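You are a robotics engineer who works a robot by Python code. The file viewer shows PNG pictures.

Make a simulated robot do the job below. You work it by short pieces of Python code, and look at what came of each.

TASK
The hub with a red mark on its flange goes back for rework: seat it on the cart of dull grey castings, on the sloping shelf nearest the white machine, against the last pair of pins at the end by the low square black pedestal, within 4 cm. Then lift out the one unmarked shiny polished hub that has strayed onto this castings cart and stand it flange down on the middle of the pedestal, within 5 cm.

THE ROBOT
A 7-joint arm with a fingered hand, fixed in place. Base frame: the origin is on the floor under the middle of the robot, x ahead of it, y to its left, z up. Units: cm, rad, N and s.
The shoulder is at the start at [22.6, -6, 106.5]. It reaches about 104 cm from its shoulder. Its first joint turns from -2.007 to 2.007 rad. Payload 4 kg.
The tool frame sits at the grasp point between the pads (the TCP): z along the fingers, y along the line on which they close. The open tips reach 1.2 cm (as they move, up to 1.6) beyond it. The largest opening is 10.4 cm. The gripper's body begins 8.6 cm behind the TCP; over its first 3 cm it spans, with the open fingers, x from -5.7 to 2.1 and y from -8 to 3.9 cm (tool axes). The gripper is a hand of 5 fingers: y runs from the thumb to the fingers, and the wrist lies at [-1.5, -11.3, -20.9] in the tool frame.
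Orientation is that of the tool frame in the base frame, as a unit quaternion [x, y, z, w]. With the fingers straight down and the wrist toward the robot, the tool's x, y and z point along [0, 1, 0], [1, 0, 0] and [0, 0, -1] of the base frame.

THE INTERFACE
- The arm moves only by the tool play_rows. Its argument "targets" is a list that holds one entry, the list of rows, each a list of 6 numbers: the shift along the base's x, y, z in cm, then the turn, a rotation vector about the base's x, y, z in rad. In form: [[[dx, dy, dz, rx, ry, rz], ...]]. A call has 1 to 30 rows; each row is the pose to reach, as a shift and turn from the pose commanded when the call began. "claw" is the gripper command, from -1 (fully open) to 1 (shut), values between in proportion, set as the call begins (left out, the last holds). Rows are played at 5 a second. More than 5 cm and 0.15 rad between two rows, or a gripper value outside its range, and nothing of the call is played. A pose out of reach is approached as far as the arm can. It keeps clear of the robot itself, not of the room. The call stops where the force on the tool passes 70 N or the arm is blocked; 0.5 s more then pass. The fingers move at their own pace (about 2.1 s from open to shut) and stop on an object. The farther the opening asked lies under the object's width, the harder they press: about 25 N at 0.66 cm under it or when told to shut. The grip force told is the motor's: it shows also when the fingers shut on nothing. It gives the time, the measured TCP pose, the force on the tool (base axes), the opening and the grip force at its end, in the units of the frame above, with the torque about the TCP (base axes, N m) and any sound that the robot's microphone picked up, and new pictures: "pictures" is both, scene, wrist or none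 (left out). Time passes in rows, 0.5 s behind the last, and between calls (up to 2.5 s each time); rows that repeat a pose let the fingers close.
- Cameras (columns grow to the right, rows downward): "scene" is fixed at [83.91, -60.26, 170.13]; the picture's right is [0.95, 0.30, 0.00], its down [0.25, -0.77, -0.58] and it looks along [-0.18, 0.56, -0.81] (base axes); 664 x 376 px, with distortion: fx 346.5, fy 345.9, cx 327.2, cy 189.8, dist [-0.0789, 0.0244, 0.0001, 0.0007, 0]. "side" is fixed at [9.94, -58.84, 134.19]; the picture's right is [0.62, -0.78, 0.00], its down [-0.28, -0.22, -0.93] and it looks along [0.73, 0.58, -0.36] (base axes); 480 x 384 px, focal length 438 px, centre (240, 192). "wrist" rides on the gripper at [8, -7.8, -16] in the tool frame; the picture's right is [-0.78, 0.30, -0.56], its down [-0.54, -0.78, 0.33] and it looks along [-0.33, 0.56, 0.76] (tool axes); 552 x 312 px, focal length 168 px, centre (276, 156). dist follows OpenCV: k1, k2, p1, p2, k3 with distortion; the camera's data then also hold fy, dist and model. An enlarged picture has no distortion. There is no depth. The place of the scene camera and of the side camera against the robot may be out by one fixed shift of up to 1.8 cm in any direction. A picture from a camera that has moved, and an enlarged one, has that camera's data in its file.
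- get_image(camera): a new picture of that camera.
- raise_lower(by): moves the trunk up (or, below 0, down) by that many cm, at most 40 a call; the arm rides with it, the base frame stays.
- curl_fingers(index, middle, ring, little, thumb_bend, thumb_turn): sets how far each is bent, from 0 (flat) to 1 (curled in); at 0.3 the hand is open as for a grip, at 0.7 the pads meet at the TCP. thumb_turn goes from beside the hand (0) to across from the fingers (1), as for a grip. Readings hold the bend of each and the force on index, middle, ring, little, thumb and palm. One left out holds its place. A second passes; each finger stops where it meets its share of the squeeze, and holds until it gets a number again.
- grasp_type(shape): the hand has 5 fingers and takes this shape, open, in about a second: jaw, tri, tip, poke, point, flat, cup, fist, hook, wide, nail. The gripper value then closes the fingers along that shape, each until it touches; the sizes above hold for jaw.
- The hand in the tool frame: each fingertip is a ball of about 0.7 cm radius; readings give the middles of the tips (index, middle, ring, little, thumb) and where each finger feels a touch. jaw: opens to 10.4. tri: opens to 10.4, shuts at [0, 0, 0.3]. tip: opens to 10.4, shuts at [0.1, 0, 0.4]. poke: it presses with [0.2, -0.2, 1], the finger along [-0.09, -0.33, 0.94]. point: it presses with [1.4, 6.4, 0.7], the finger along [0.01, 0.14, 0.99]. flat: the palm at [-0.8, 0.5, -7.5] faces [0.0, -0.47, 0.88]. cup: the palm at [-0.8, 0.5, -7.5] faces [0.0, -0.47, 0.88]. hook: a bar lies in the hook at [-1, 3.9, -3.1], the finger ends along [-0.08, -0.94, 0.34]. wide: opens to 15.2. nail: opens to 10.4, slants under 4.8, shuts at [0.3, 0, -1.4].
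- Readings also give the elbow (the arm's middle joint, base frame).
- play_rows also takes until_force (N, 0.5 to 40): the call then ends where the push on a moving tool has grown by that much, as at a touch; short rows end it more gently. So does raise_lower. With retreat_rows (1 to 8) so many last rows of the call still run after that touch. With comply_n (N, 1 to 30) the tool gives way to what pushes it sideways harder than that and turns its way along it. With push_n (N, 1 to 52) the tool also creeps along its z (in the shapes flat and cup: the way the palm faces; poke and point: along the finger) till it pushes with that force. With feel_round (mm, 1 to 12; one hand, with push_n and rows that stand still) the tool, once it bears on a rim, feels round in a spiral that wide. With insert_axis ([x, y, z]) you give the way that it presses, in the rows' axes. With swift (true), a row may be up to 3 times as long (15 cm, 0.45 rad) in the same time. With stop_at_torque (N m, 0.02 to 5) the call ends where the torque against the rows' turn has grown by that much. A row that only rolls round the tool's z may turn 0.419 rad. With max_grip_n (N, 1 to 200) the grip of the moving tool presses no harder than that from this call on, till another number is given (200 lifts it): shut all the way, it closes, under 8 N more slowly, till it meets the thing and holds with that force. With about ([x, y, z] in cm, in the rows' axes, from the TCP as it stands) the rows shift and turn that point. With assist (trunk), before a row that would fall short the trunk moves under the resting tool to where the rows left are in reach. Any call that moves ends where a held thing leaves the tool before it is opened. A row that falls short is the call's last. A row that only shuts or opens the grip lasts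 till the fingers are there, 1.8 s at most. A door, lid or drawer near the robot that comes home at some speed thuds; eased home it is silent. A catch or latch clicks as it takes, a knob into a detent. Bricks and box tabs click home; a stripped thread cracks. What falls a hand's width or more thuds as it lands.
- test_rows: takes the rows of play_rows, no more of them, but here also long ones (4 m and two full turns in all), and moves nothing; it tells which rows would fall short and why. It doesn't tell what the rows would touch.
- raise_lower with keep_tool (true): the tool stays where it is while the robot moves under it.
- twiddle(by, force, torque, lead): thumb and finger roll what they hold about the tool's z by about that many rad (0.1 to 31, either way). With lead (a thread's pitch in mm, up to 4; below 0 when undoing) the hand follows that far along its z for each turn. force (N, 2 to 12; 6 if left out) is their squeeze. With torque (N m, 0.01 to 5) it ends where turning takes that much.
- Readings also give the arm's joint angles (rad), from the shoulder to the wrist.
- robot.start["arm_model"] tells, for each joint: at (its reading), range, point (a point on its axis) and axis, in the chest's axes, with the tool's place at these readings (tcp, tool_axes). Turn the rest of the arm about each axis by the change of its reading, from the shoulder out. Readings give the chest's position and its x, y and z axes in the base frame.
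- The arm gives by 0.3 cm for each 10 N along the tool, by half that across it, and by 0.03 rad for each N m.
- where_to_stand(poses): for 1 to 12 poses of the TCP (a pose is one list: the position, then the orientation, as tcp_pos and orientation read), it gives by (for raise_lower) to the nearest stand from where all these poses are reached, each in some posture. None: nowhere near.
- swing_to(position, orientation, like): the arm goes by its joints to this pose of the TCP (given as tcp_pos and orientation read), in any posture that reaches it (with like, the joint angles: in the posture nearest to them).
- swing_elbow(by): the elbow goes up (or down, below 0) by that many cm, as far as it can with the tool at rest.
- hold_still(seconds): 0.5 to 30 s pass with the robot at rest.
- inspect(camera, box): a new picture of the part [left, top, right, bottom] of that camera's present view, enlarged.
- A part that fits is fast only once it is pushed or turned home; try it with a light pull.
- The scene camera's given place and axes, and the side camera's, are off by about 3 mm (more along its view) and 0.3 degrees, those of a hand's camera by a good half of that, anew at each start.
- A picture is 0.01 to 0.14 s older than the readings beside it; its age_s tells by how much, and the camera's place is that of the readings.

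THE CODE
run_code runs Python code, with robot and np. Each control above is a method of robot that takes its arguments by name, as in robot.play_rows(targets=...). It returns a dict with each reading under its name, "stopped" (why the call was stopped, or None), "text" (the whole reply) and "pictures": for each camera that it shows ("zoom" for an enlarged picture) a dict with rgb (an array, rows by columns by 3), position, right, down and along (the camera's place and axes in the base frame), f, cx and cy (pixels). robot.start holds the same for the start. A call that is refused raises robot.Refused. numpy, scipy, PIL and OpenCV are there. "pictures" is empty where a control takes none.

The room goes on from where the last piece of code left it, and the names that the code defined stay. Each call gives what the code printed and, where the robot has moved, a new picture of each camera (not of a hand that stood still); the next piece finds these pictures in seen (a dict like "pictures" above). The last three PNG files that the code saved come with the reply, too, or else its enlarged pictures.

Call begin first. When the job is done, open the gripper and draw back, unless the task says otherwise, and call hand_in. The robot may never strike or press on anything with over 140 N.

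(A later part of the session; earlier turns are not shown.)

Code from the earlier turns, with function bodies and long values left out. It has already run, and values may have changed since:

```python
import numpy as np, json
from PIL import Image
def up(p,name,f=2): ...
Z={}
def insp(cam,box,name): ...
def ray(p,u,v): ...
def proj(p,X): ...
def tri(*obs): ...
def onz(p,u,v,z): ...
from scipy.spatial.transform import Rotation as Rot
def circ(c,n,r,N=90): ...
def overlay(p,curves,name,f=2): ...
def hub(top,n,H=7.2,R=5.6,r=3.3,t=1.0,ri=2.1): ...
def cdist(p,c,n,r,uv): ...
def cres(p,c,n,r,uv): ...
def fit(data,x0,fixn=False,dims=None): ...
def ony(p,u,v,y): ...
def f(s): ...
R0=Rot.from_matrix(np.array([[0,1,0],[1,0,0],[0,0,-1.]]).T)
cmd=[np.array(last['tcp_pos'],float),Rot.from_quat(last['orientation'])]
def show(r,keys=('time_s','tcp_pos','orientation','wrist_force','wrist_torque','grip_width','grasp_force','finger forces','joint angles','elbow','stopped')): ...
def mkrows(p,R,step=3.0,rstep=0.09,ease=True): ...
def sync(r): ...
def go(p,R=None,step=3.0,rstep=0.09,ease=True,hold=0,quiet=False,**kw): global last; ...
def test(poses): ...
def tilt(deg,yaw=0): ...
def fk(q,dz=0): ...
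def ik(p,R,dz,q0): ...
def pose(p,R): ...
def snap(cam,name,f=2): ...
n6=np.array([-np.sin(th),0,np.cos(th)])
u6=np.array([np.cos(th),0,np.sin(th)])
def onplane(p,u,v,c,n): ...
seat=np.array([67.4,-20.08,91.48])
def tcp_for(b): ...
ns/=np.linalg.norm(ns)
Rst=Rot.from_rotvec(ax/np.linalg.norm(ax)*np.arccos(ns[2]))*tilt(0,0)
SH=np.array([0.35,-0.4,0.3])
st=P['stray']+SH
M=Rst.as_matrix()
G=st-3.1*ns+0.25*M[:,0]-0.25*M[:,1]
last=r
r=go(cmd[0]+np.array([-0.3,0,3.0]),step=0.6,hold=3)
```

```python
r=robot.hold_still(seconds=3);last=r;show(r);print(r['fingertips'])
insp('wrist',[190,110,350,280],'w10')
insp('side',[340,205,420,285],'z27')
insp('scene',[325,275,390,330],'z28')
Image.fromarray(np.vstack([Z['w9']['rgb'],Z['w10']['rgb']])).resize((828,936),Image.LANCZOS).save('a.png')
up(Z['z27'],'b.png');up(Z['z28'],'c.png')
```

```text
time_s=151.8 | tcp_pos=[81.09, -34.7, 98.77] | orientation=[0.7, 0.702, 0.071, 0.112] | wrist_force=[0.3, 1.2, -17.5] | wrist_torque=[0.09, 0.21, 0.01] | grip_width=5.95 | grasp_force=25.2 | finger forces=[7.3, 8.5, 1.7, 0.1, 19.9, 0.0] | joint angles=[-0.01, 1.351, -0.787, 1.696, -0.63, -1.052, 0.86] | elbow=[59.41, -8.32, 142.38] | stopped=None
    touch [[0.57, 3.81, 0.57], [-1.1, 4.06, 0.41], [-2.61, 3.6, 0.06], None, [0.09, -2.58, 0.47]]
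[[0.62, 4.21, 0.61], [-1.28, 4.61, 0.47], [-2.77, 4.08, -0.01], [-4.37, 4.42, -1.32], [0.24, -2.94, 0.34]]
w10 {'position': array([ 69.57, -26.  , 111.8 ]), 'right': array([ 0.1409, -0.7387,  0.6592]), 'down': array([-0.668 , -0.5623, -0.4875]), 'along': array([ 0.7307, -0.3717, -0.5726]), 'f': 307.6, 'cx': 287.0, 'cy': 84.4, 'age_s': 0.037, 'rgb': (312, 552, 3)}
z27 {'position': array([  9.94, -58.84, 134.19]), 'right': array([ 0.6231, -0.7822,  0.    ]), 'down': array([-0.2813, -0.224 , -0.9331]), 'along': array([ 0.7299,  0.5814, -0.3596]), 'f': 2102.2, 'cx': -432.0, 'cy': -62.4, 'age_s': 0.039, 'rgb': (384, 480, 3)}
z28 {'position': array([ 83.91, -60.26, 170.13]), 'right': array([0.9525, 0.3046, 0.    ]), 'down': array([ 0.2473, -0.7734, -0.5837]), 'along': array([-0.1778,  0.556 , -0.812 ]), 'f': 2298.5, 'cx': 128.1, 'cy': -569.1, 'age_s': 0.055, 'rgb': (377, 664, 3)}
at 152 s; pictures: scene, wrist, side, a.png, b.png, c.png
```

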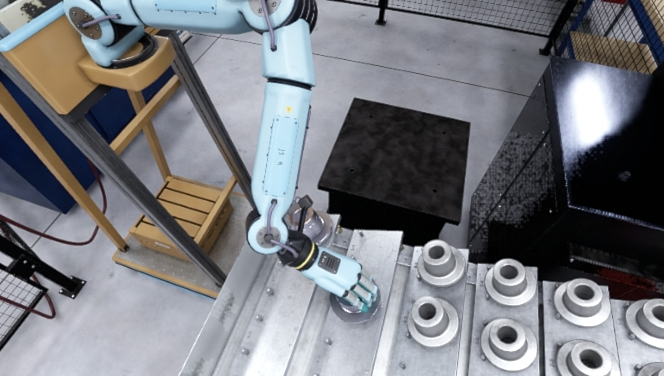

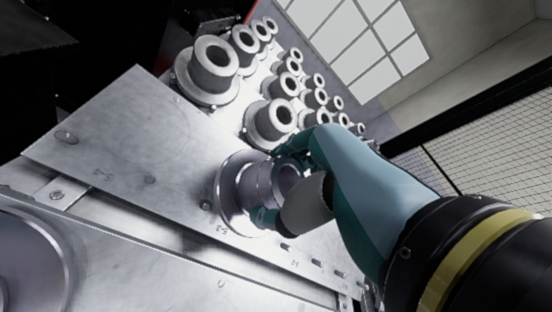

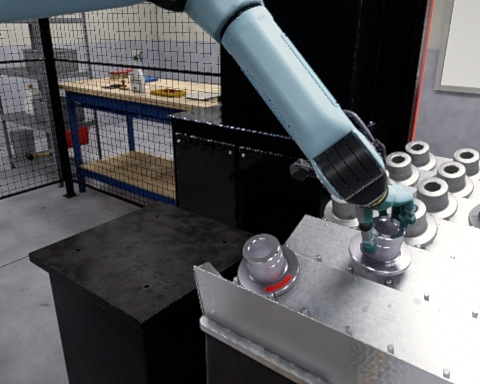

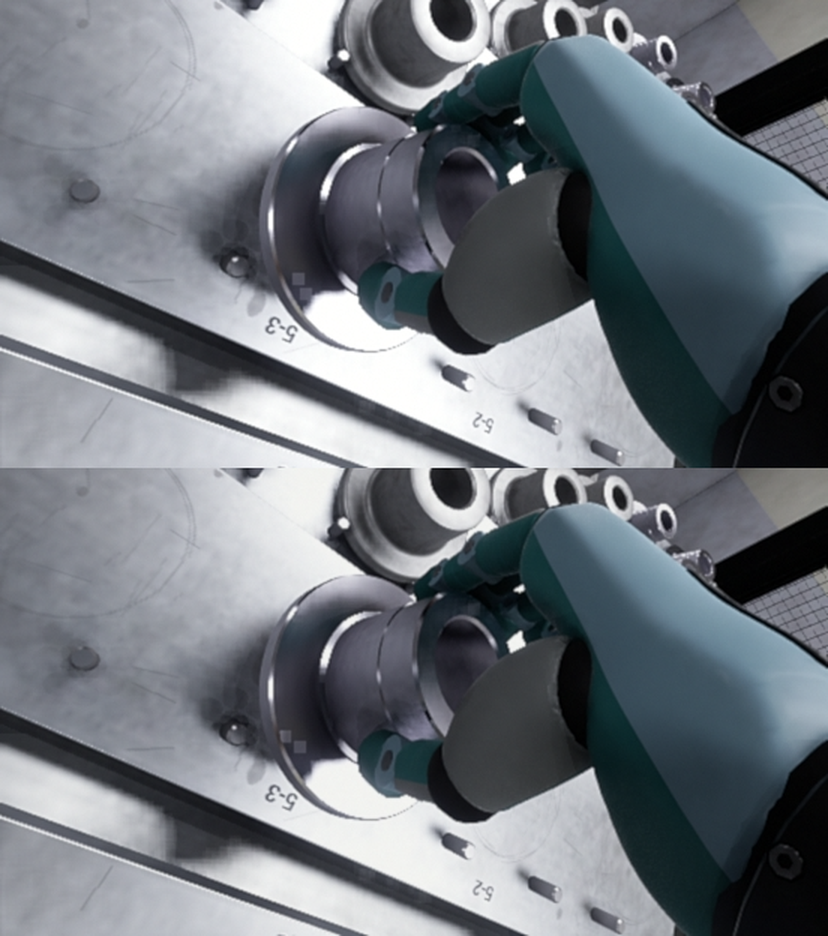

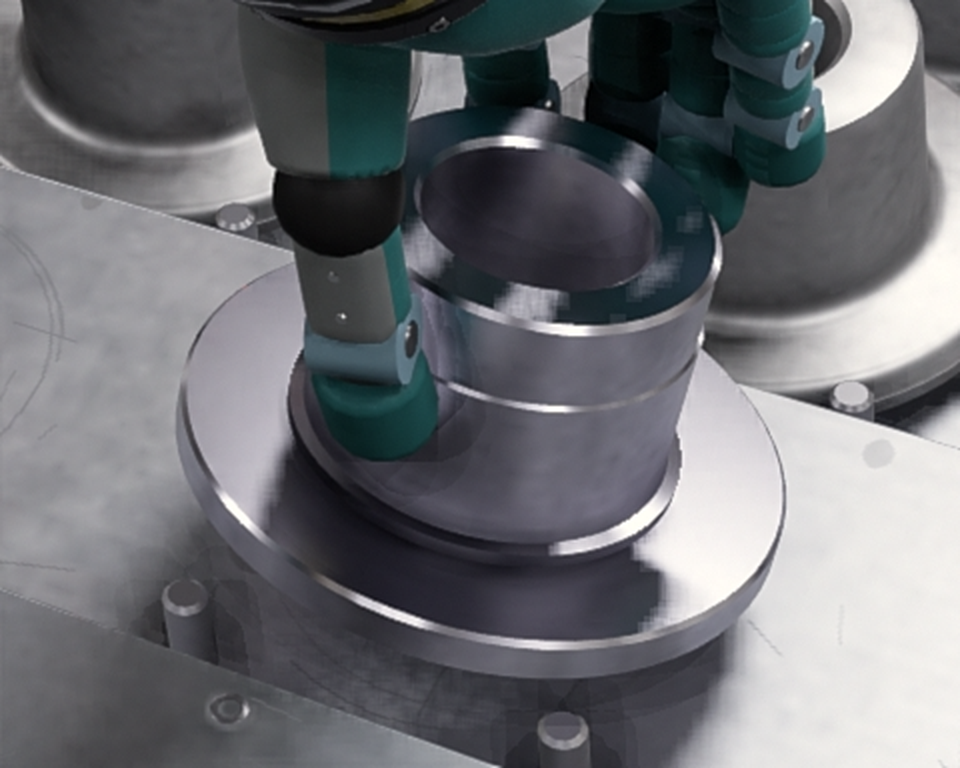

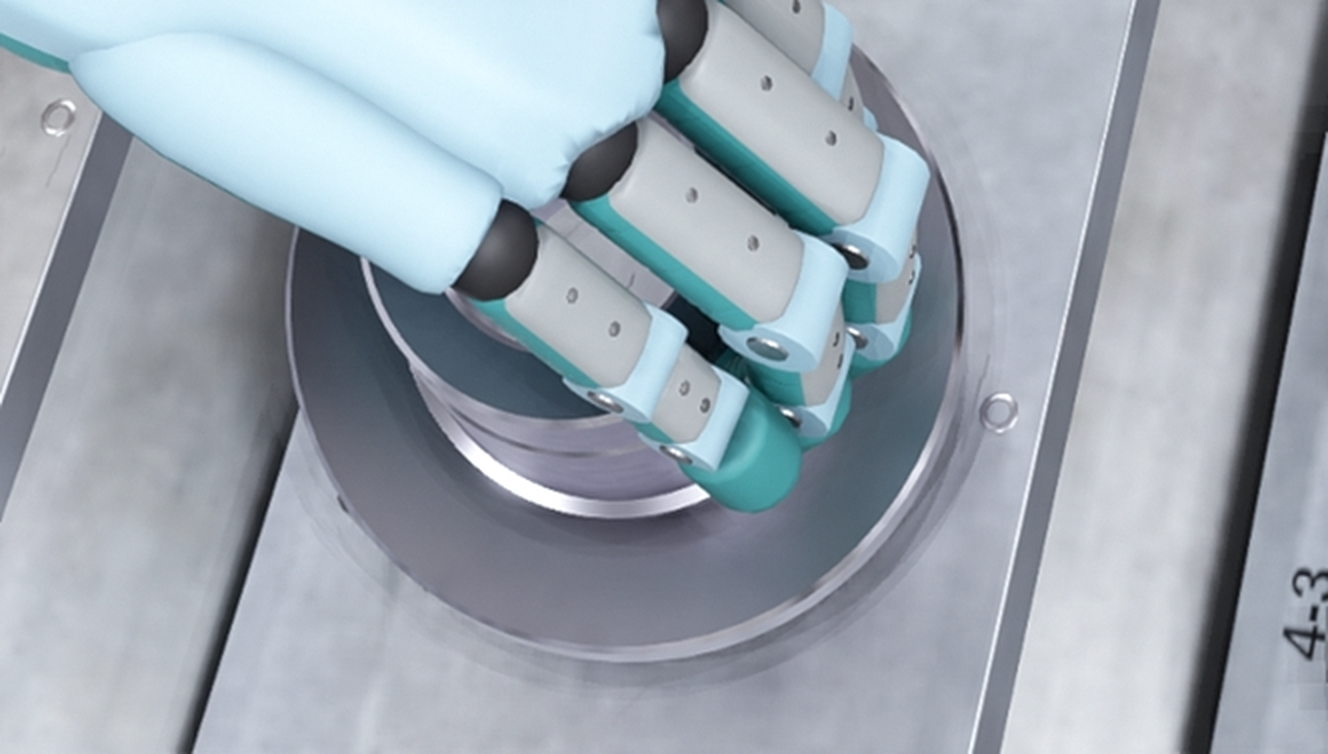

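```python
d={'top':[('z27',np.array([(410,270),(480,310),(570,330),(680,308),(722,255),(680,170),(600,122),(480,107)])/2),('z28',np.array([(366,270),(410,365),(500,415),(580,420)])/2)],
'bore':[('z27',np.array([(416,195),(510,141),(610,170),(660,235),(580,292),(470,258)])/2)],
'fl':[('z27',np.array([(183,400),(225,515),(380,608),(540,644),(700,612),(785,490),(740,380),(240,290)])/2),('z28',np.array([(288,300),(330,470),(450,598),(620,648),(790,605),(915,465),(960,300),(905,110)])/2)]}
x,e=fit(d,[81,-35.5,101.5,-.2,-.2,0,0,0,0],dims=(3.22,2.2,5.59,5.55));print(x,e)
nn=np.array([x[3],x[4],1]);nn/=np.linalg.norm(nn);print(nn)
Rm=Rot.from_quat(last['orientation']);T=np.array(last['tcp_pos'])
top_t=Rm.inv().apply(x[:3]+SH-T);n_t=Rm.inv().apply(nn);print('tool frame',top_t,n_t,np.degrees(np.arccos(-n_t[2])))
for tp in [[0.57,3.81,0.57],[-1.1,4.06,0.41],[-2.61,3.6,0.06],[0.09,-2.58,0.47]]:
    v=np.array(tp)-top_t;h=v@n_t;print('depth under top',-h,'radial',np.linalg.norm(v-h*n_t),(v-h*n_t).round(2))
overlay(Z['w10'],hub(x[:3]+SH,nn,H=6.55,r=3.23,ri=2.17),'a.png',2)
overlay(Z['z27'],hub(x[:3],nn,H=6.55,r=3.23,ri=2.17),'b.png',2)
```

```text
[ 80.865 -35.409 100.509  -0.198  -0.163   0.      0.      0.      0.   ] 0.07649729868289923
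[-0.19179304 -0.15789023  0.9686517 ]
tool frame [-1.22445112  0.6321565  -1.87193072] [-0.21453794  0.0613485  -0.97478707] 12.893357476603908
depth under top 2.5703843998706235 radial 3.5601817046632 [ 1.24  3.34 -0.06]
depth under top 2.040802976044555 radial 3.5788168602576254 [-0.31  3.55  0.29]
depth under top 1.4038955173556364 radial 3.534016748446179 [-1.69  3.05  0.56]
depth under top 2.7619444157737627 radial 3.146749700929771 [ 0.72 -3.04 -0.35]
at 152 s; pictures: a.png, b.png
```

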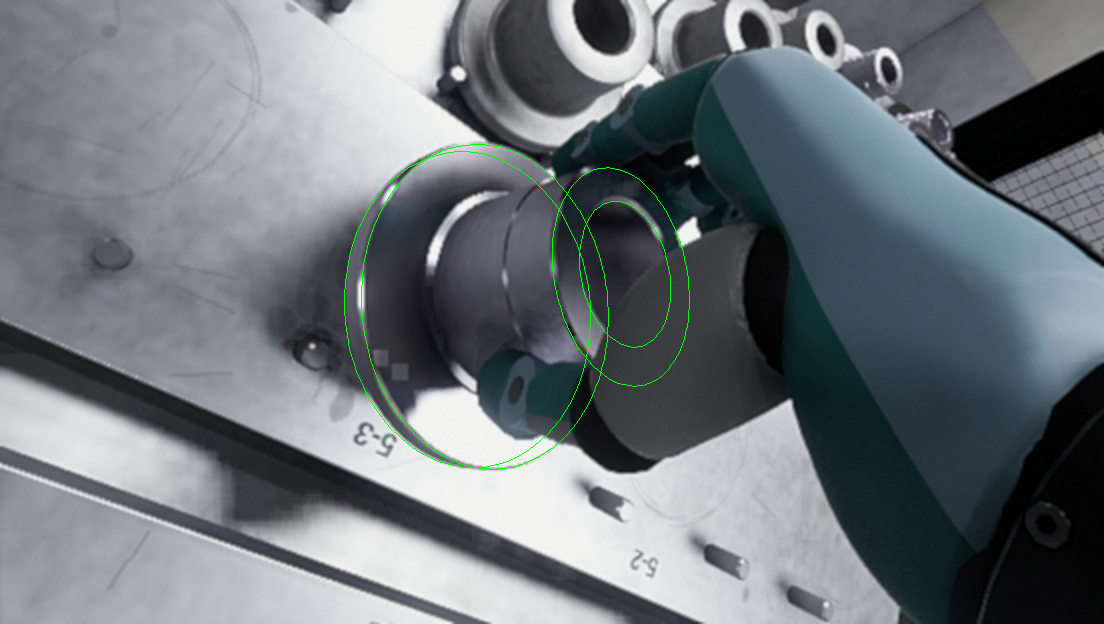

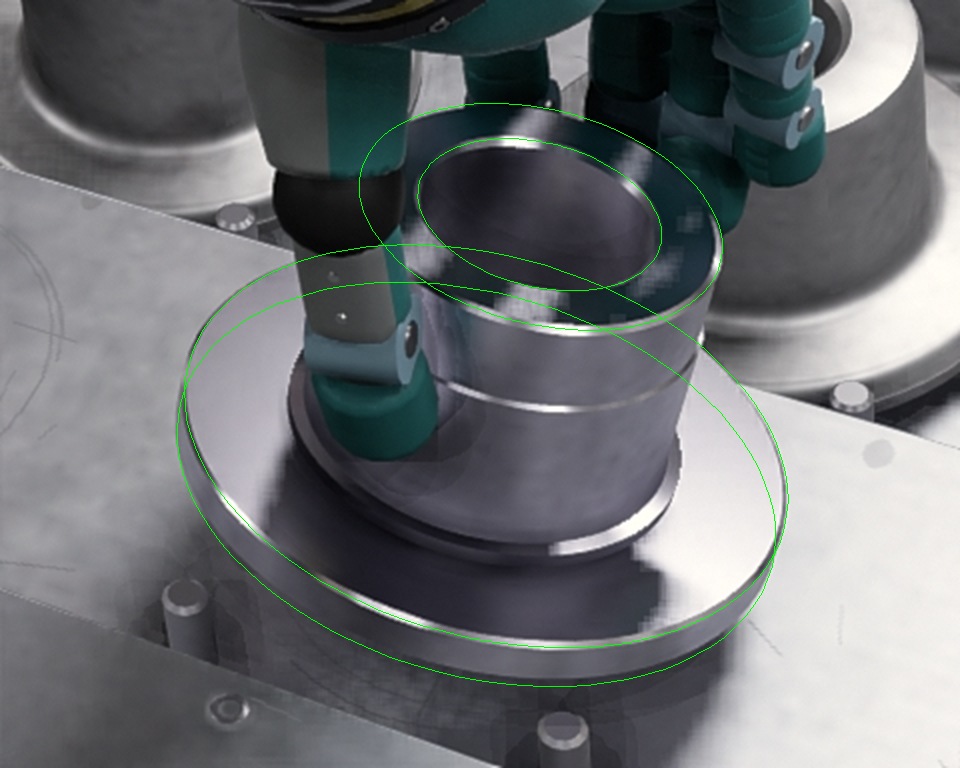

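```python
def align(a,b):
    ax=np.cross(a,b);return Rot.from_rotvec(ax/np.linalg.norm(ax)*np.arccos(np.clip(a@b,-1,1)))
seat5=seat+np.array([16.3,-14.0,0.03])
def toptgt(s,up,nrm): return s+SH+(0.15+up)*u6+(0.7+6.55+nrm)*n6
redtop=toptgt(seat,0,0);redpts=np.vstack(hub(redtop,n6,H=6.55))
for yaw in (0,-15,-30):
    Rt=Rot.from_rotvec(n6*np.radians(yaw))*align(nn,n6)*Rm
    Tt=toptgt(seat5,0,0)-Rt.apply(top_t)
    cam=Tt+Rt.apply([8,-7.8,-16]);wr=Tt+Rt.apply([-1.5,-11.3,-20.9])
    print(yaw,Tt.round(1),'cam',cam.round(1),np.linalg.norm(redpts-cam,axis=1).min().round(1),'wrist',wr.round(1),np.linalg.norm(redpts-wr,axis=1).min().round(1))
    test([(Tt+3*n6+u6,Rt),(Tt,Rt)])
overlay(robot.inspect(camera='side',box=[228,225,308,300])['pictures']['zoom'],hub(redtop-SH,n6,H=6.55,r=3.23,ri=2.17),'a.png',2)
```

```text
0 [ 81.6 -33.7  96.3] cam [ 68.1 -22.4 104.8] 5.2 wrist [ 61.7 -30.7 109.1] 13.1
every row is in reach
fingertips at the last pose, as now bent (base frame): [[85.6, -33.1, 97.6], [85.6, -34.9, 98.1], [84.9, -36.3, 98.7], [84.4, -37.5, 100.2], [79.1, -33.5, 94.5]]
-15 [ 81.8 -33.6  96.4] cam [ 71.2 -20.5 106.2] 7.3 wrist [ 63.  -27.4 109.7] 11.8
every row is in reach
fingertips at the last pose, as now bent (base frame): [[85.8, -34.1, 97.7], [85.4, -35.9, 98.0], [84.3, -37.2, 98.4], [83.5, -38.4, 99.8], [79.4, -32.6, 94.6]]
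-30 [ 82.  -33.5  96.5] cam [ 74.6 -19.5 107.9] 10.6 wrist [ 65.  -24.7 110.7] 11.6
every row is in reach
fingertips at the last pose, as now bent (base frame): [[85.7, -35.2, 97.6], [84.9, -36.8, 97.8], [83.5, -37.8, 98.1], [82.5, -39.0, 99.3], [79.9, -31.8, 94.9]]
at 152 s; pictures: scene, wrist, side, a.png
```

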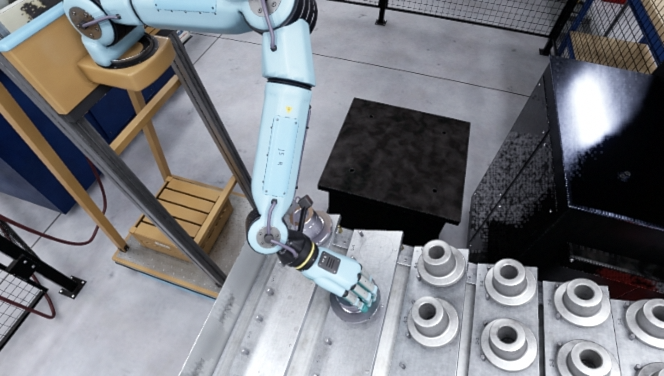

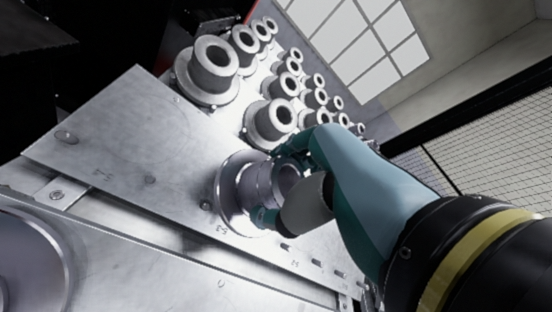

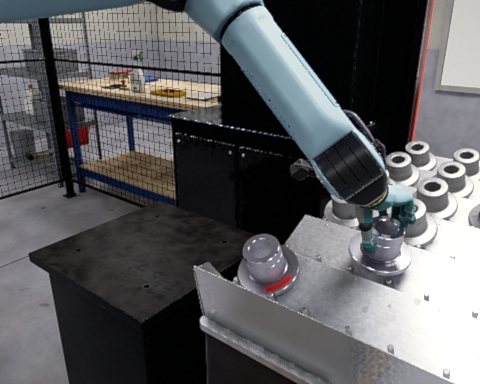

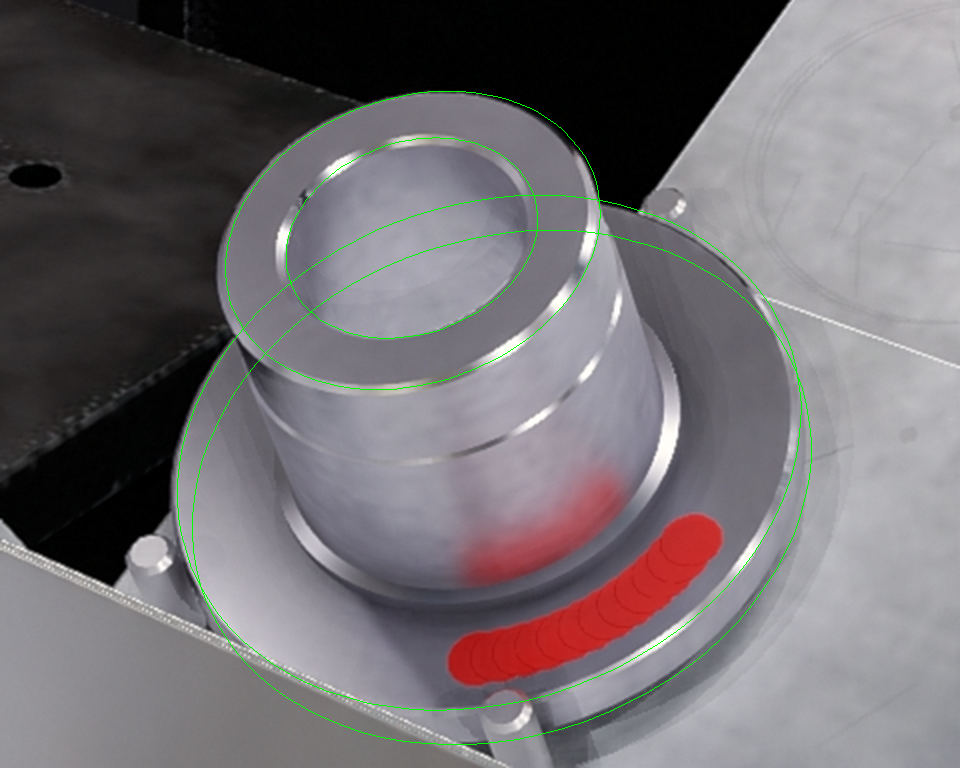

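```python
Rt=Rot.from_rotvec(n6*np.radians(-20))*align(nn,n6)*Rm
dcmd=cmd[0]-T; dRc=cmd[1]*Rm.inv()
def tcp5(up,nrm): return toptgt(seat5,up,nrm)-Rt.apply(top_t)+dcmd
print(tcp5(0.9,1.9),cmd[0])
go(tcp5(0.9,1.9),dRc*Rt,step=0.5,rstep=0.035,hold=2,until_force=8)
insp('wrist',[190,110,350,280],'w10')
insp('side',[340,205,420,285],'z27')
insp('scene',[325,270,395,330],'z28')
tp=toptgt(seat5,0.9,1.9)
overlay(Z['w10'],hub(tp,n6,H=6.55,r=3.23,ri=2.17),'a.png',2)
overlay(Z['z27'],hub(tp-SH,n6,H=6.55,r=3.23,ri=2.17),'b.png',2)
overlay(Z['z28'],hub(tp-SH,n6,H=6.55,r=3.23,ri=2.17),'c.png',2)
```

```text
[ 81.91397606 -33.80098058  98.71680572] [ 81.15375035 -34.93831027  98.95267915]
STOPPED time_s: 155.9
tcp_pos: [82.22, -33.52, 99.72]
orientation: [0.796, 0.56, 0.108, 0.203]
wrist_force: [2.7, 6.0, 3.3]
wrist_torque: [0.03, 0.0, -0.01]
grip_width: 3.71
grasp_force: 9.1
shape: jaw
bend: [0.5, 0.53, 0.5, 0.48, 0.86, 1.0]
finger forces: [0.1, 0.0, 0.0, 0.0, 7.2, 0.0]
fingertips: [[0.55, 3.32, 0.56], [-1.07, 3.06, 0.3], [-2.74, 3.25, 0.01], [-4.34, 3.8, -1.19], [0.58, -0.07, -0.46]]
touch: [-, -, -, -, [0.07, -0.04, 0.32]]
joint angles: [-0.147, 1.375, -0.738, 1.806, -0.072, -0.976, 0.768]
elbow: [59.36, -2.41, 141.23]
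joints allow a turn about the tool's z of: [3.84, -3.665]
trunk travel left (down, up): [-89.8, 1.2]
chest position: [17.32, -0.03, 136.19]
chest axes: [[1.0, 0.0002, -0.0009], [-0.0002, 1.0, 0.0], [0.0009, 0.0, 1.0]]
stopped in row 18: the force on the tool changed by as much as was asked; the commanded pose now lies on the row's line, as far along as the tool got
w10 {'position': array([ 72.06, -20.62, 110.22]), 'right': array([-0.2431, -0.7002,  0.6712]), 'down': array([-0.7114, -0.3416, -0.6141]), 'along': array([ 0.6593, -0.6269, -0.4151]), 'f': 307.6, 'cx': 287.0, 'cy': 84.4, 'age_s': 0.027, 'rgb': (312, 552, 3)}
z27 {'position': array([  9.94, -58.84, 134.19]), 'right': array([ 0.6231, -0.7822,  0.    ]), 'down': array([-0.2813, -0.224 , -0.9331]), 'along': array([ 0.7299,  0.5814, -0.3596]), 'f': 2102.2, 'cx': -432.0, 'cy': -62.4, 'age_s': 0.095, 'rgb': (384, 480, 3)}
z28 {'position': array([ 83.91, -60.26, 170.13]), 'right': array([0.9525, 0.3046, 0.    ]), 'down': array([ 0.2473, -0.7734, -0.5837]), 'along': array([-0.1778,  0.556 , -0.812 ]), 'f': 2108.8, 'cx': 129.3, 'cy': -491.2, 'age_s': 0.044, 'rgb': (377, 664, 3)}
at 156 s; pictures: scene, wrist, side, a.png, b.png, c.png
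```

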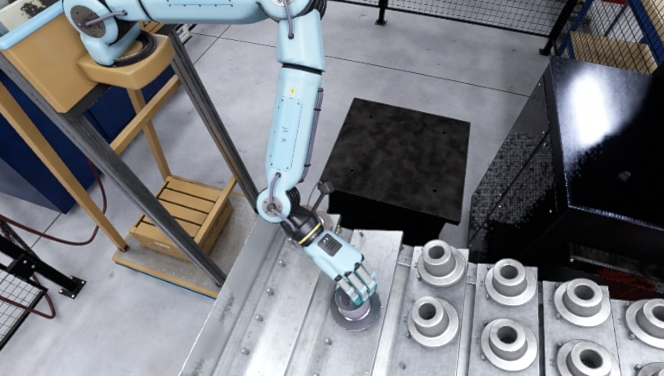

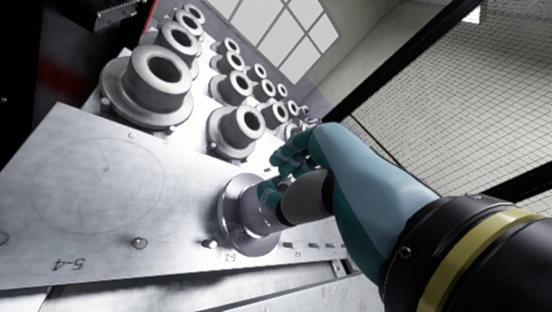

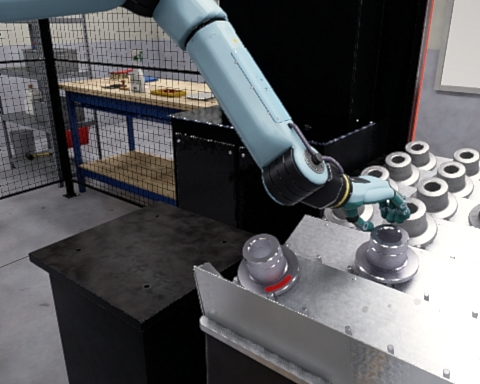

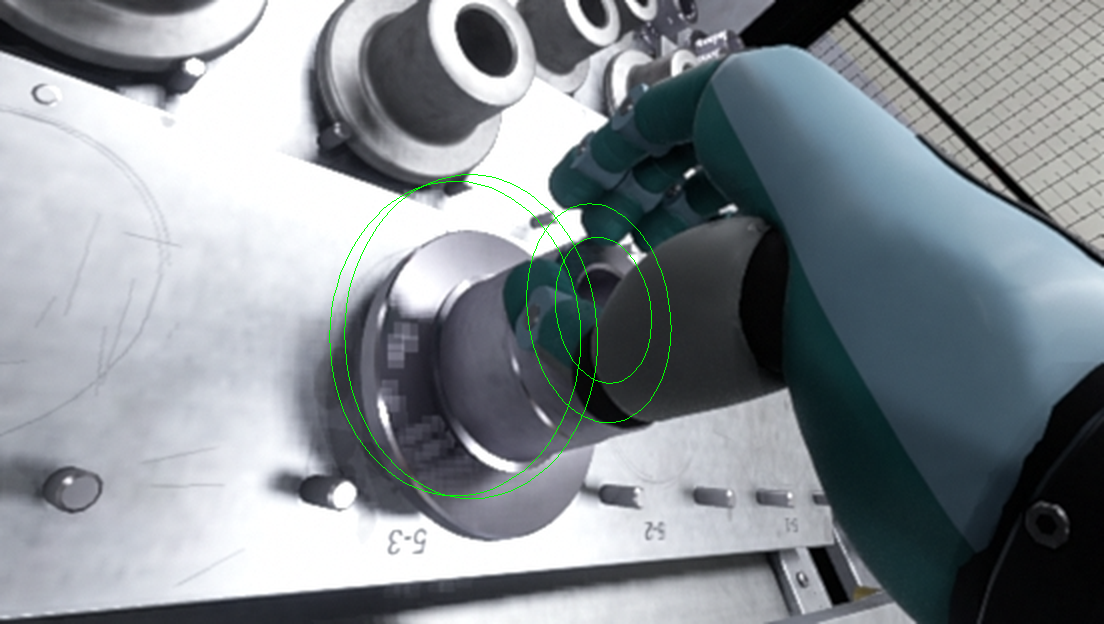

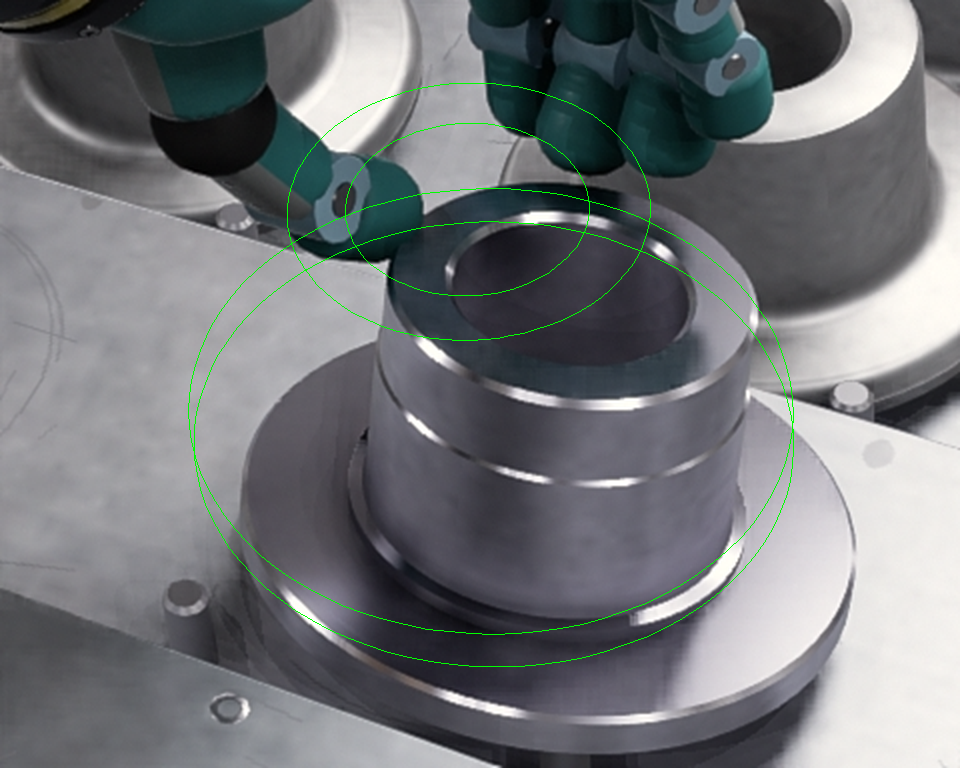

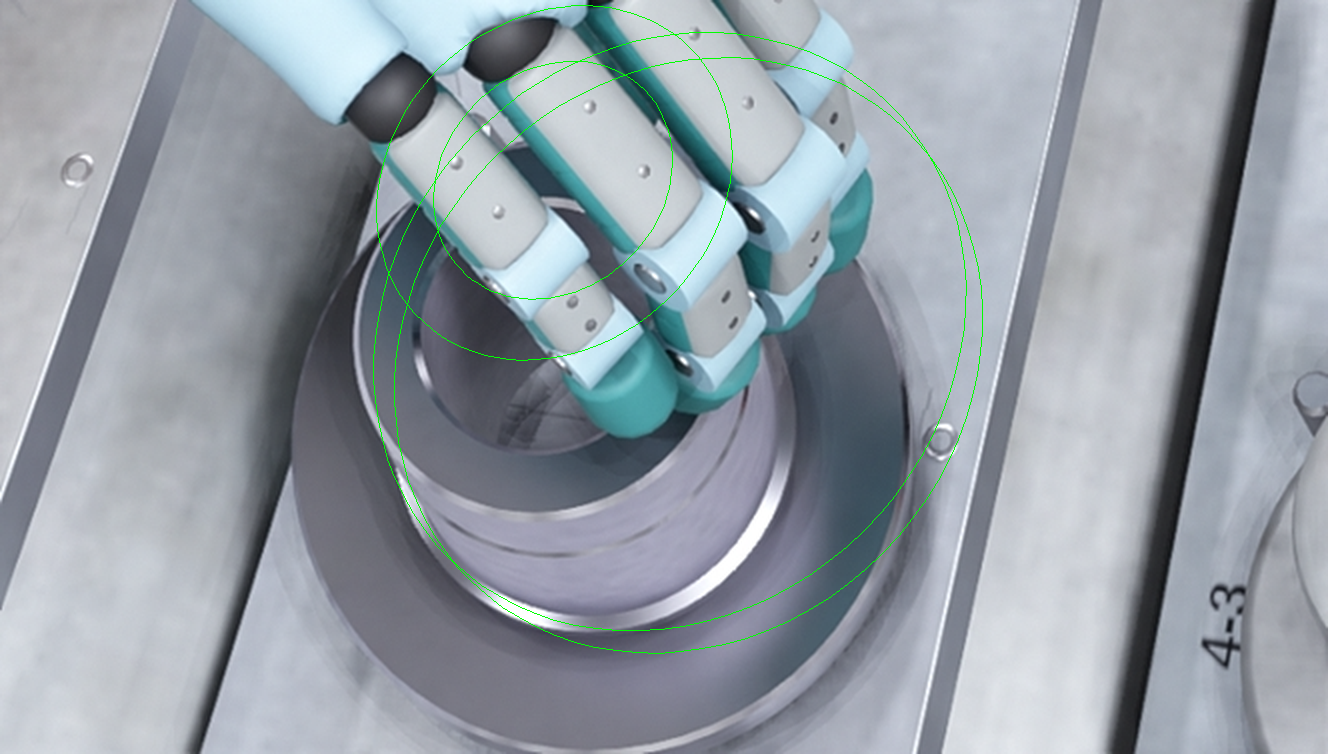

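```python
go(cmd[0]+np.array([0.2,1.8,3.5]),step=0.8,hold=1)
go(cmd[0]+np.array([-1,0,5]),step=1.5,claw=-1,hold=5)
go([78,-30,113],tilt(15,-20),step=2.5)
insp('side',[345,210,425,290],'z27')
insp('scene',[320,270,390,335],'z28')
insp('wrist',[150,120,320,290],'w10')
up(Z['z27'],'a.png');up(Z['z28'],'b.png');up(Z['w10'],'c.png')
```

```text
STOPPED time_s: 157.7
tcp_pos: [82.05, -33.17, 100.43]
orientation: [0.798, 0.559, 0.106, 0.202]
wrist_force: [0.2, 0.1, 0.2]
wrist_torque: [0.01, -0.02, -0.03]
grip_width: 1.18
grasp_force: 0.0
shape: jaw
bend: [0.6, 0.65, 0.6, 0.64, 0.7, 1.0]
finger forces: [0.0, 0.1, 0.0, 0.0, 0.0, 0.0]
fingertips: [[0.58, 2.03, 0.4], [-1.17, 1.44, 0.5], [-2.75, 2.07, -0.04], [-4.22, 1.75, -1.19], [-0.04, -0.71, 0.4]]
joint angles: [-0.152, 1.353, -0.737, 1.822, -0.079, -0.962, 0.761]
elbow: [59.15, -2.23, 142.75]
joints allow a turn about the tool's z of: [3.84, -3.84]
trunk travel left (down, up): [-89.8, 1.2]
chest position: [17.28, 0.03, 136.18]
chest axes: [[1.0, 0.0, -0.0009], [0.0, 1.0, 0.0004], [0.0009, -0.0004, 1.0]]
stopped in row 6: the held thing left the tool; the commanded pose is now the measured one
time_s=160.2 | tcp_pos=[81.01, -33.27, 105.36] | orientation=[0.798, 0.559, 0.106, 0.202] | wrist_force=[0.9, 0.1, 0.2] | wrist_torque=[0.01, 0.0, 0.0] | grip_width=10.39 | grasp_force=0.0 | finger forces=[0.0, 0.1, 0.1, 0.0, 0.1, 0.0] | joint angles=[-0.175, 1.234, -0.777, 1.922, -0.162, -0.962, 0.778] | elbow=[58.03, -1.31, 146.99] | stopped=None
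time_s=161.9 | tcp_pos=[78.02, -29.88, 112.94] | orientation=[0.812, 0.57, 0.106, 0.074] | wrist_force=[-0.2, 0.0, 0.5] | wrist_torque=[0.01, 0.0, 0.02] | grip_width=10.39 | grasp_force=0.1 | finger forces=[0.0, 0.0, 0.0, 0.0, 0.0, 0.0] | joint angles=[-0.112, 0.92, -0.726, 2.012, -0.627, -0.764, 0.99] | elbow=[52.95, -4.53, 158.99] | stopped=None
z27 {'position': array([  9.94, -58.84, 134.19]), 'right': array([ 0.6231, -0.7822,  0.    ]), 'down': array([-0.2813, -0.224 , -0.9331]), 'along': array([ 0.7299,  0.5814, -0.3596]), 'f': 2102.2, 'cx': -456.0, 'cy': -86.4, 'age_s': 0.072, 'rgb': (384, 480, 3)}
z28 {'position': array([ 83.91, -60.26, 170.13]), 'right': array([0.9525, 0.3046, 0.    ]), 'down': array([ 0.2473, -0.7734, -0.5837]), 'along': array([-0.1778,  0.556 , -0.812 ]), 'f': 1945.6, 'cx': 173.7, 'cy': -453.1, 'age_s': 0.088, 'rgb': (377, 664, 3)}
w10 {'position': array([ 69.68, -20.03, 127.19]), 'right': array([-0.1323, -0.8304,  0.5412]), 'down': array([-0.7955, -0.2369, -0.5577]), 'along': array([ 0.5913, -0.5044, -0.6293]), 'f': 307.6, 'cx': 351.2, 'cy': 66.1, 'age_s': 0.037, 'rgb': (312, 552, 3)}
at 162 s; pictures: scene, wrist, side, a.png, b.png, c.png
```

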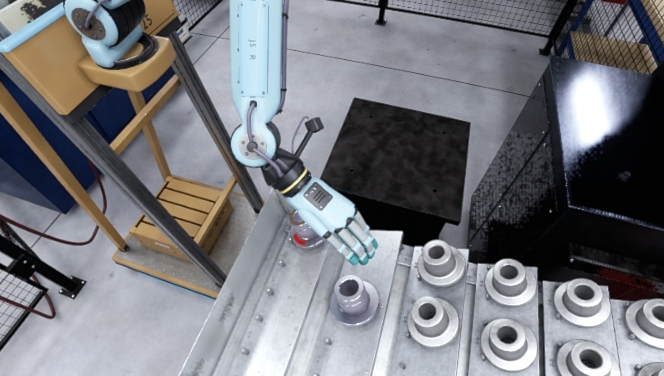

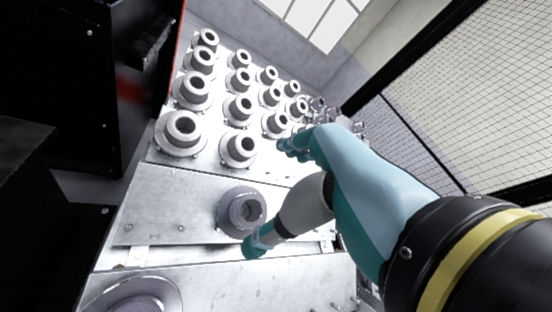

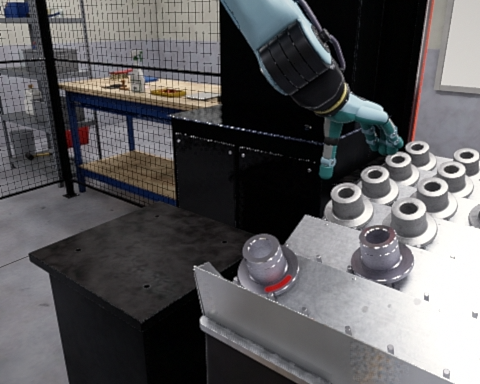

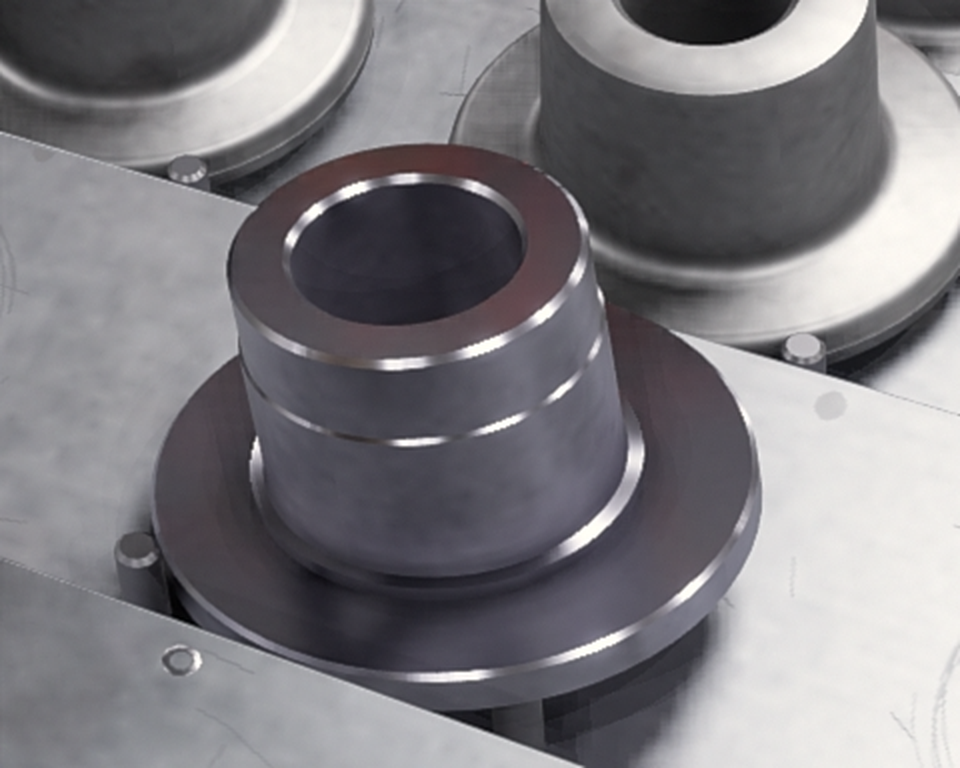

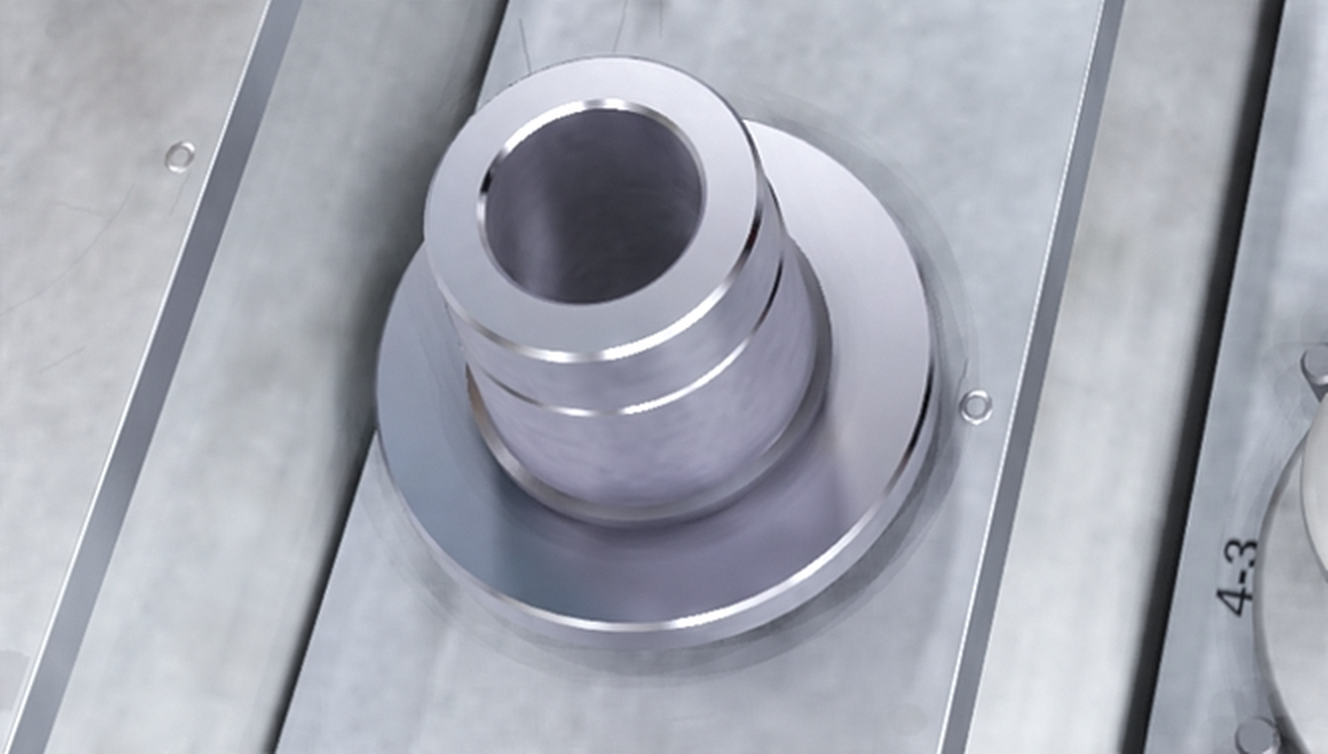

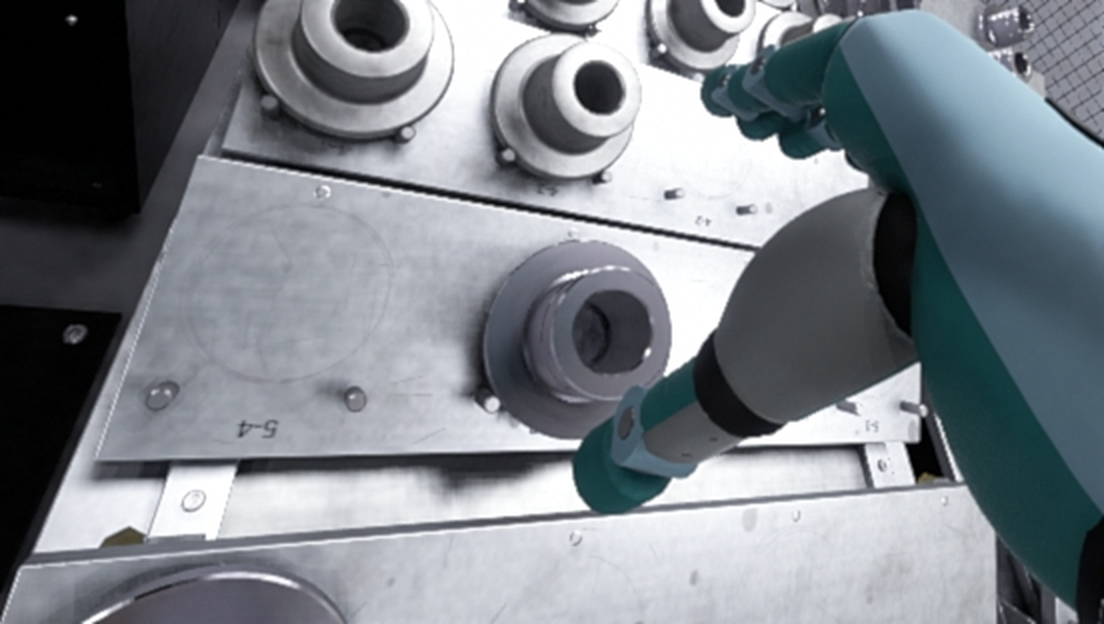

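```python
d={'top':[('z27',np.array([(230,265),(270,335),(390,365),(520,325),(588,235),(540,170),(420,144),(290,180)])/2),('z28',np.array([(426,215),(460,315),(580,358),(700,310),(760,195),(720,95),(610,56),(490,100)])/2)],
'bore':[('z27',np.array([(284,258),(330,198),(420,178),(500,198),(527,240),(480,308),(390,327),(310,305)])/2),('z28',np.array([(481,205),(520,135),(600,102),(680,130),(706,190),(665,275),(580,306),(505,275)])/2)],
'fl':[('z27',np.array([(155,495),(195,600),(310,662),(440,678),(600,645),(720,565),(758,470),(700,355),(200,385)])/2),('z28',np.array([(377,385),(410,510),(500,592),(640,628),(790,585),(895,480),(930,350),(880,195),(790,130)])/2)]}
x,e=fit(d,[80.6,-34.5,98.7,-.28,.12,0,0,0,0],dims=(3.22,2.2,5.59,5.55));print(x,e)
ns=np.array([x[3],x[4],1]);ns/=np.linalg.norm(ns);st=x[:3]+SH;print(ns,np.degrees(np.arccos(ns[2])),st)
overlay(Z['w10'],hub(st,ns,H=6.55,r=3.23,ri=2.17),'a.png',2)
T0=np.array([58.28,19.35,116.03])
for k,(a,b) in {'midPIP':((431,214),(351,146)),'midDIP':((413,273),(346,214)),'midtip':((394,295),(320,246)),'thIP':((190,198),(124,223)),'thMCP':((196,108),(99,131)),'thtip':((202,240),(122,275)),'litMCP':((314,132),(316,53))}.items():
    X,e=tri((Z['z11'],*a),(Z['z12'],*b));print(k,R0.inv().apply(X+np.array([.45,-.25,.15])-T0).round(2),e)
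```

```text
[ 80.431 -34.226  98.553  -0.322   0.14    0.      0.      0.      0.   ] 0.05765469761218627
[-0.30381631  0.13209405  0.94352891] 19.347103301044978 [ 80.781 -34.626  98.853]
midPIP [-1.46  5.77 -3.53] [0.13, 0.13]
midDIP [-1.44  5.14 -0.77] [0.09, 0.09]
midtip [-0.84  4.19  0.64] [0.23, 0.23]
thIP [-0.7  -4.53 -1.79] [0.11, 0.11]
thMCP [ 0.2  -4.46 -5.21] [0.17, 0.17]
thtip [ 0.13 -4.43  0.49] [0.19, 0.19]
litMCP [-4.93  2.12 -8.08] [0.02, 0.02]
at 162 s; pictures: a.png
```

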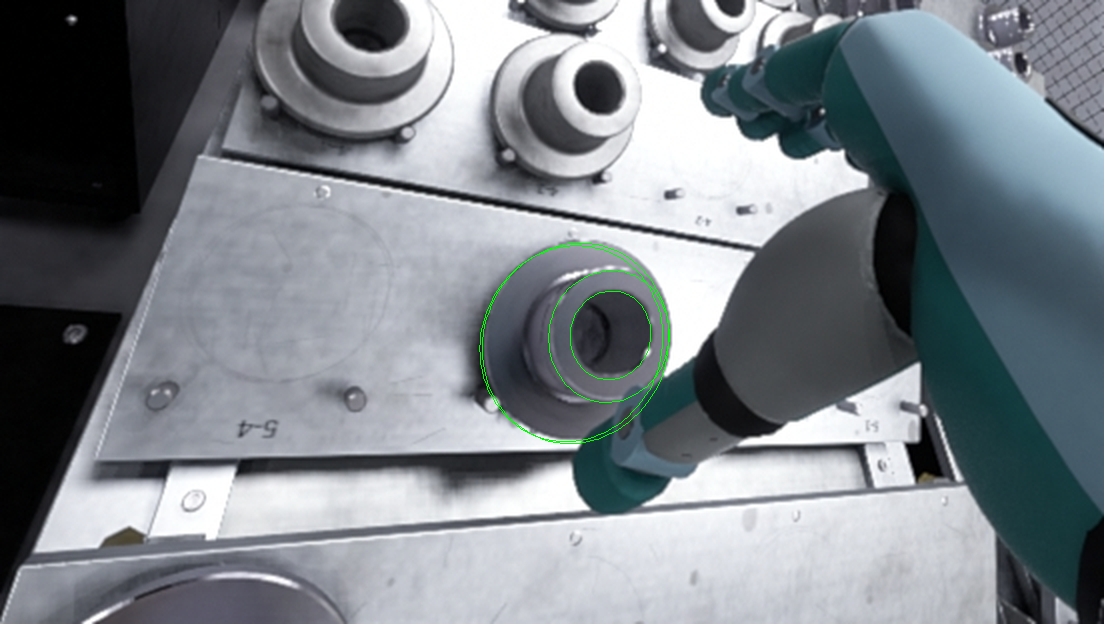

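```python
yaw=np.degrees(np.arctan2(-ns[1],-ns[0]));print(yaw)
Rst=align(np.array([0,0,1.]),ns)*tilt(0,yaw);M=Rst.as_matrix();print(M.round(3))
G=st-Rst.apply([-0.1,0.0,-3.6]);print(G,'cam',G+Rst.apply([8,-7.8,-16]))
go(G+7*ns,Rst,step=2,hold=2,claw=-1)
insp('wrist',[180,120,330,270],'w8')
overlay(Z['w8'],hub(st,ns,H=6.55,r=3.23,ri=2.17),'b.png',2)
go(G+1.0*ns,Rst,step=0.8,ease=False,until_force=4,hold=2)
insp('wrist',[190,110,350,280],'w9')
overlay(Z['w9'],hub(st,ns,H=6.55,r=3.23,ri=2.17),'a.png',2)
insp('side',[335,195,430,290],'z25')
print(Rot.from_quat(last['orientation']).inv().apply(st-np.array(last['tcp_pos'])))
```

```text
-23.498565675952097
[[ 0.399  0.865  0.304]
 [ 0.917 -0.376 -0.132]
 [-0.     0.331 -0.944]]
[ 81.91461133 -35.00983157  95.45629591] cam [ 73.49415876 -22.62533135 107.96869508]
time_s=164.3 | tcp_pos=[79.76, -34.04, 102.06] | orientation=[0.825, 0.54, 0.093, 0.14] | wrist_force=[-0.3, -0.5, -0.4] | wrist_torque=[0.03, 0.01, 0.01] | grip_width=10.39 | grasp_force=0.1 | finger forces=[0.0, 0.0, 0.0, 0.0, 0.0, 0.0] | joint angles=[-0.112, 1.243, -0.726, 1.876, -0.258, -0.862, 0.866] | elbow=[58.37, -4.28, 146.79] | stopped=None
w8 {'position': array([ 71.52, -21.79, 114.53]), 'right': array([-0.2235, -0.7508,  0.6216]), 'down': array([-0.785 , -0.2394, -0.5714]), 'along': array([ 0.5778, -0.6156, -0.5359]), 'f': 348.7, 'cx': 319.7, 'cy': 74.9, 'age_s': 0.016, 'rgb': (312, 552, 3)}
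time_s=167.5 | tcp_pos=[81.6, -34.85, 96.39] | orientation=[0.825, 0.54, 0.093, 0.14] | wrist_force=[0.3, 0.4, -0.7] | wrist_torque=[0.03, 0.0, 0.03] | grip_width=10.39 | grasp_force=0.1 | finger forces=[0.0, 0.0, 0.0, 0.0, 0.1, 0.0] | joint angles=[-0.079, 1.349, -0.698, 1.758, -0.206, -0.843, 0.86] | elbow=[59.51, -5.32, 141.41] | stopped=None
w9 {'position': array([ 73.3 , -22.55, 108.88]), 'right': array([-0.2225, -0.7502,  0.6226]), 'down': array([-0.7853, -0.2405, -0.5705]), 'along': array([ 0.5778, -0.6159, -0.5357]), 'f': 307.6, 'cx': 287.0, 'cy': 84.4, 'age_s': 0.044, 'rgb': (312, 552, 3)}
z25 {'position': array([  9.94, -58.84, 134.19]), 'right': array([ 0.6231, -0.7822,  0.    ]), 'down': array([-0.2813, -0.224 , -0.9331]), 'along': array([ 0.7299,  0.5814, -0.3596]), 'f': 1770.3, 'cx': -336.0, 'cy': -12.1, 'age_s': 0.045, 'rgb': (384, 480, 3)}
[-0.11656638  0.02323489 -2.60253308]
at 168 s; pictures: scene, wrist, side, w9.png, a.png, z25.png
```

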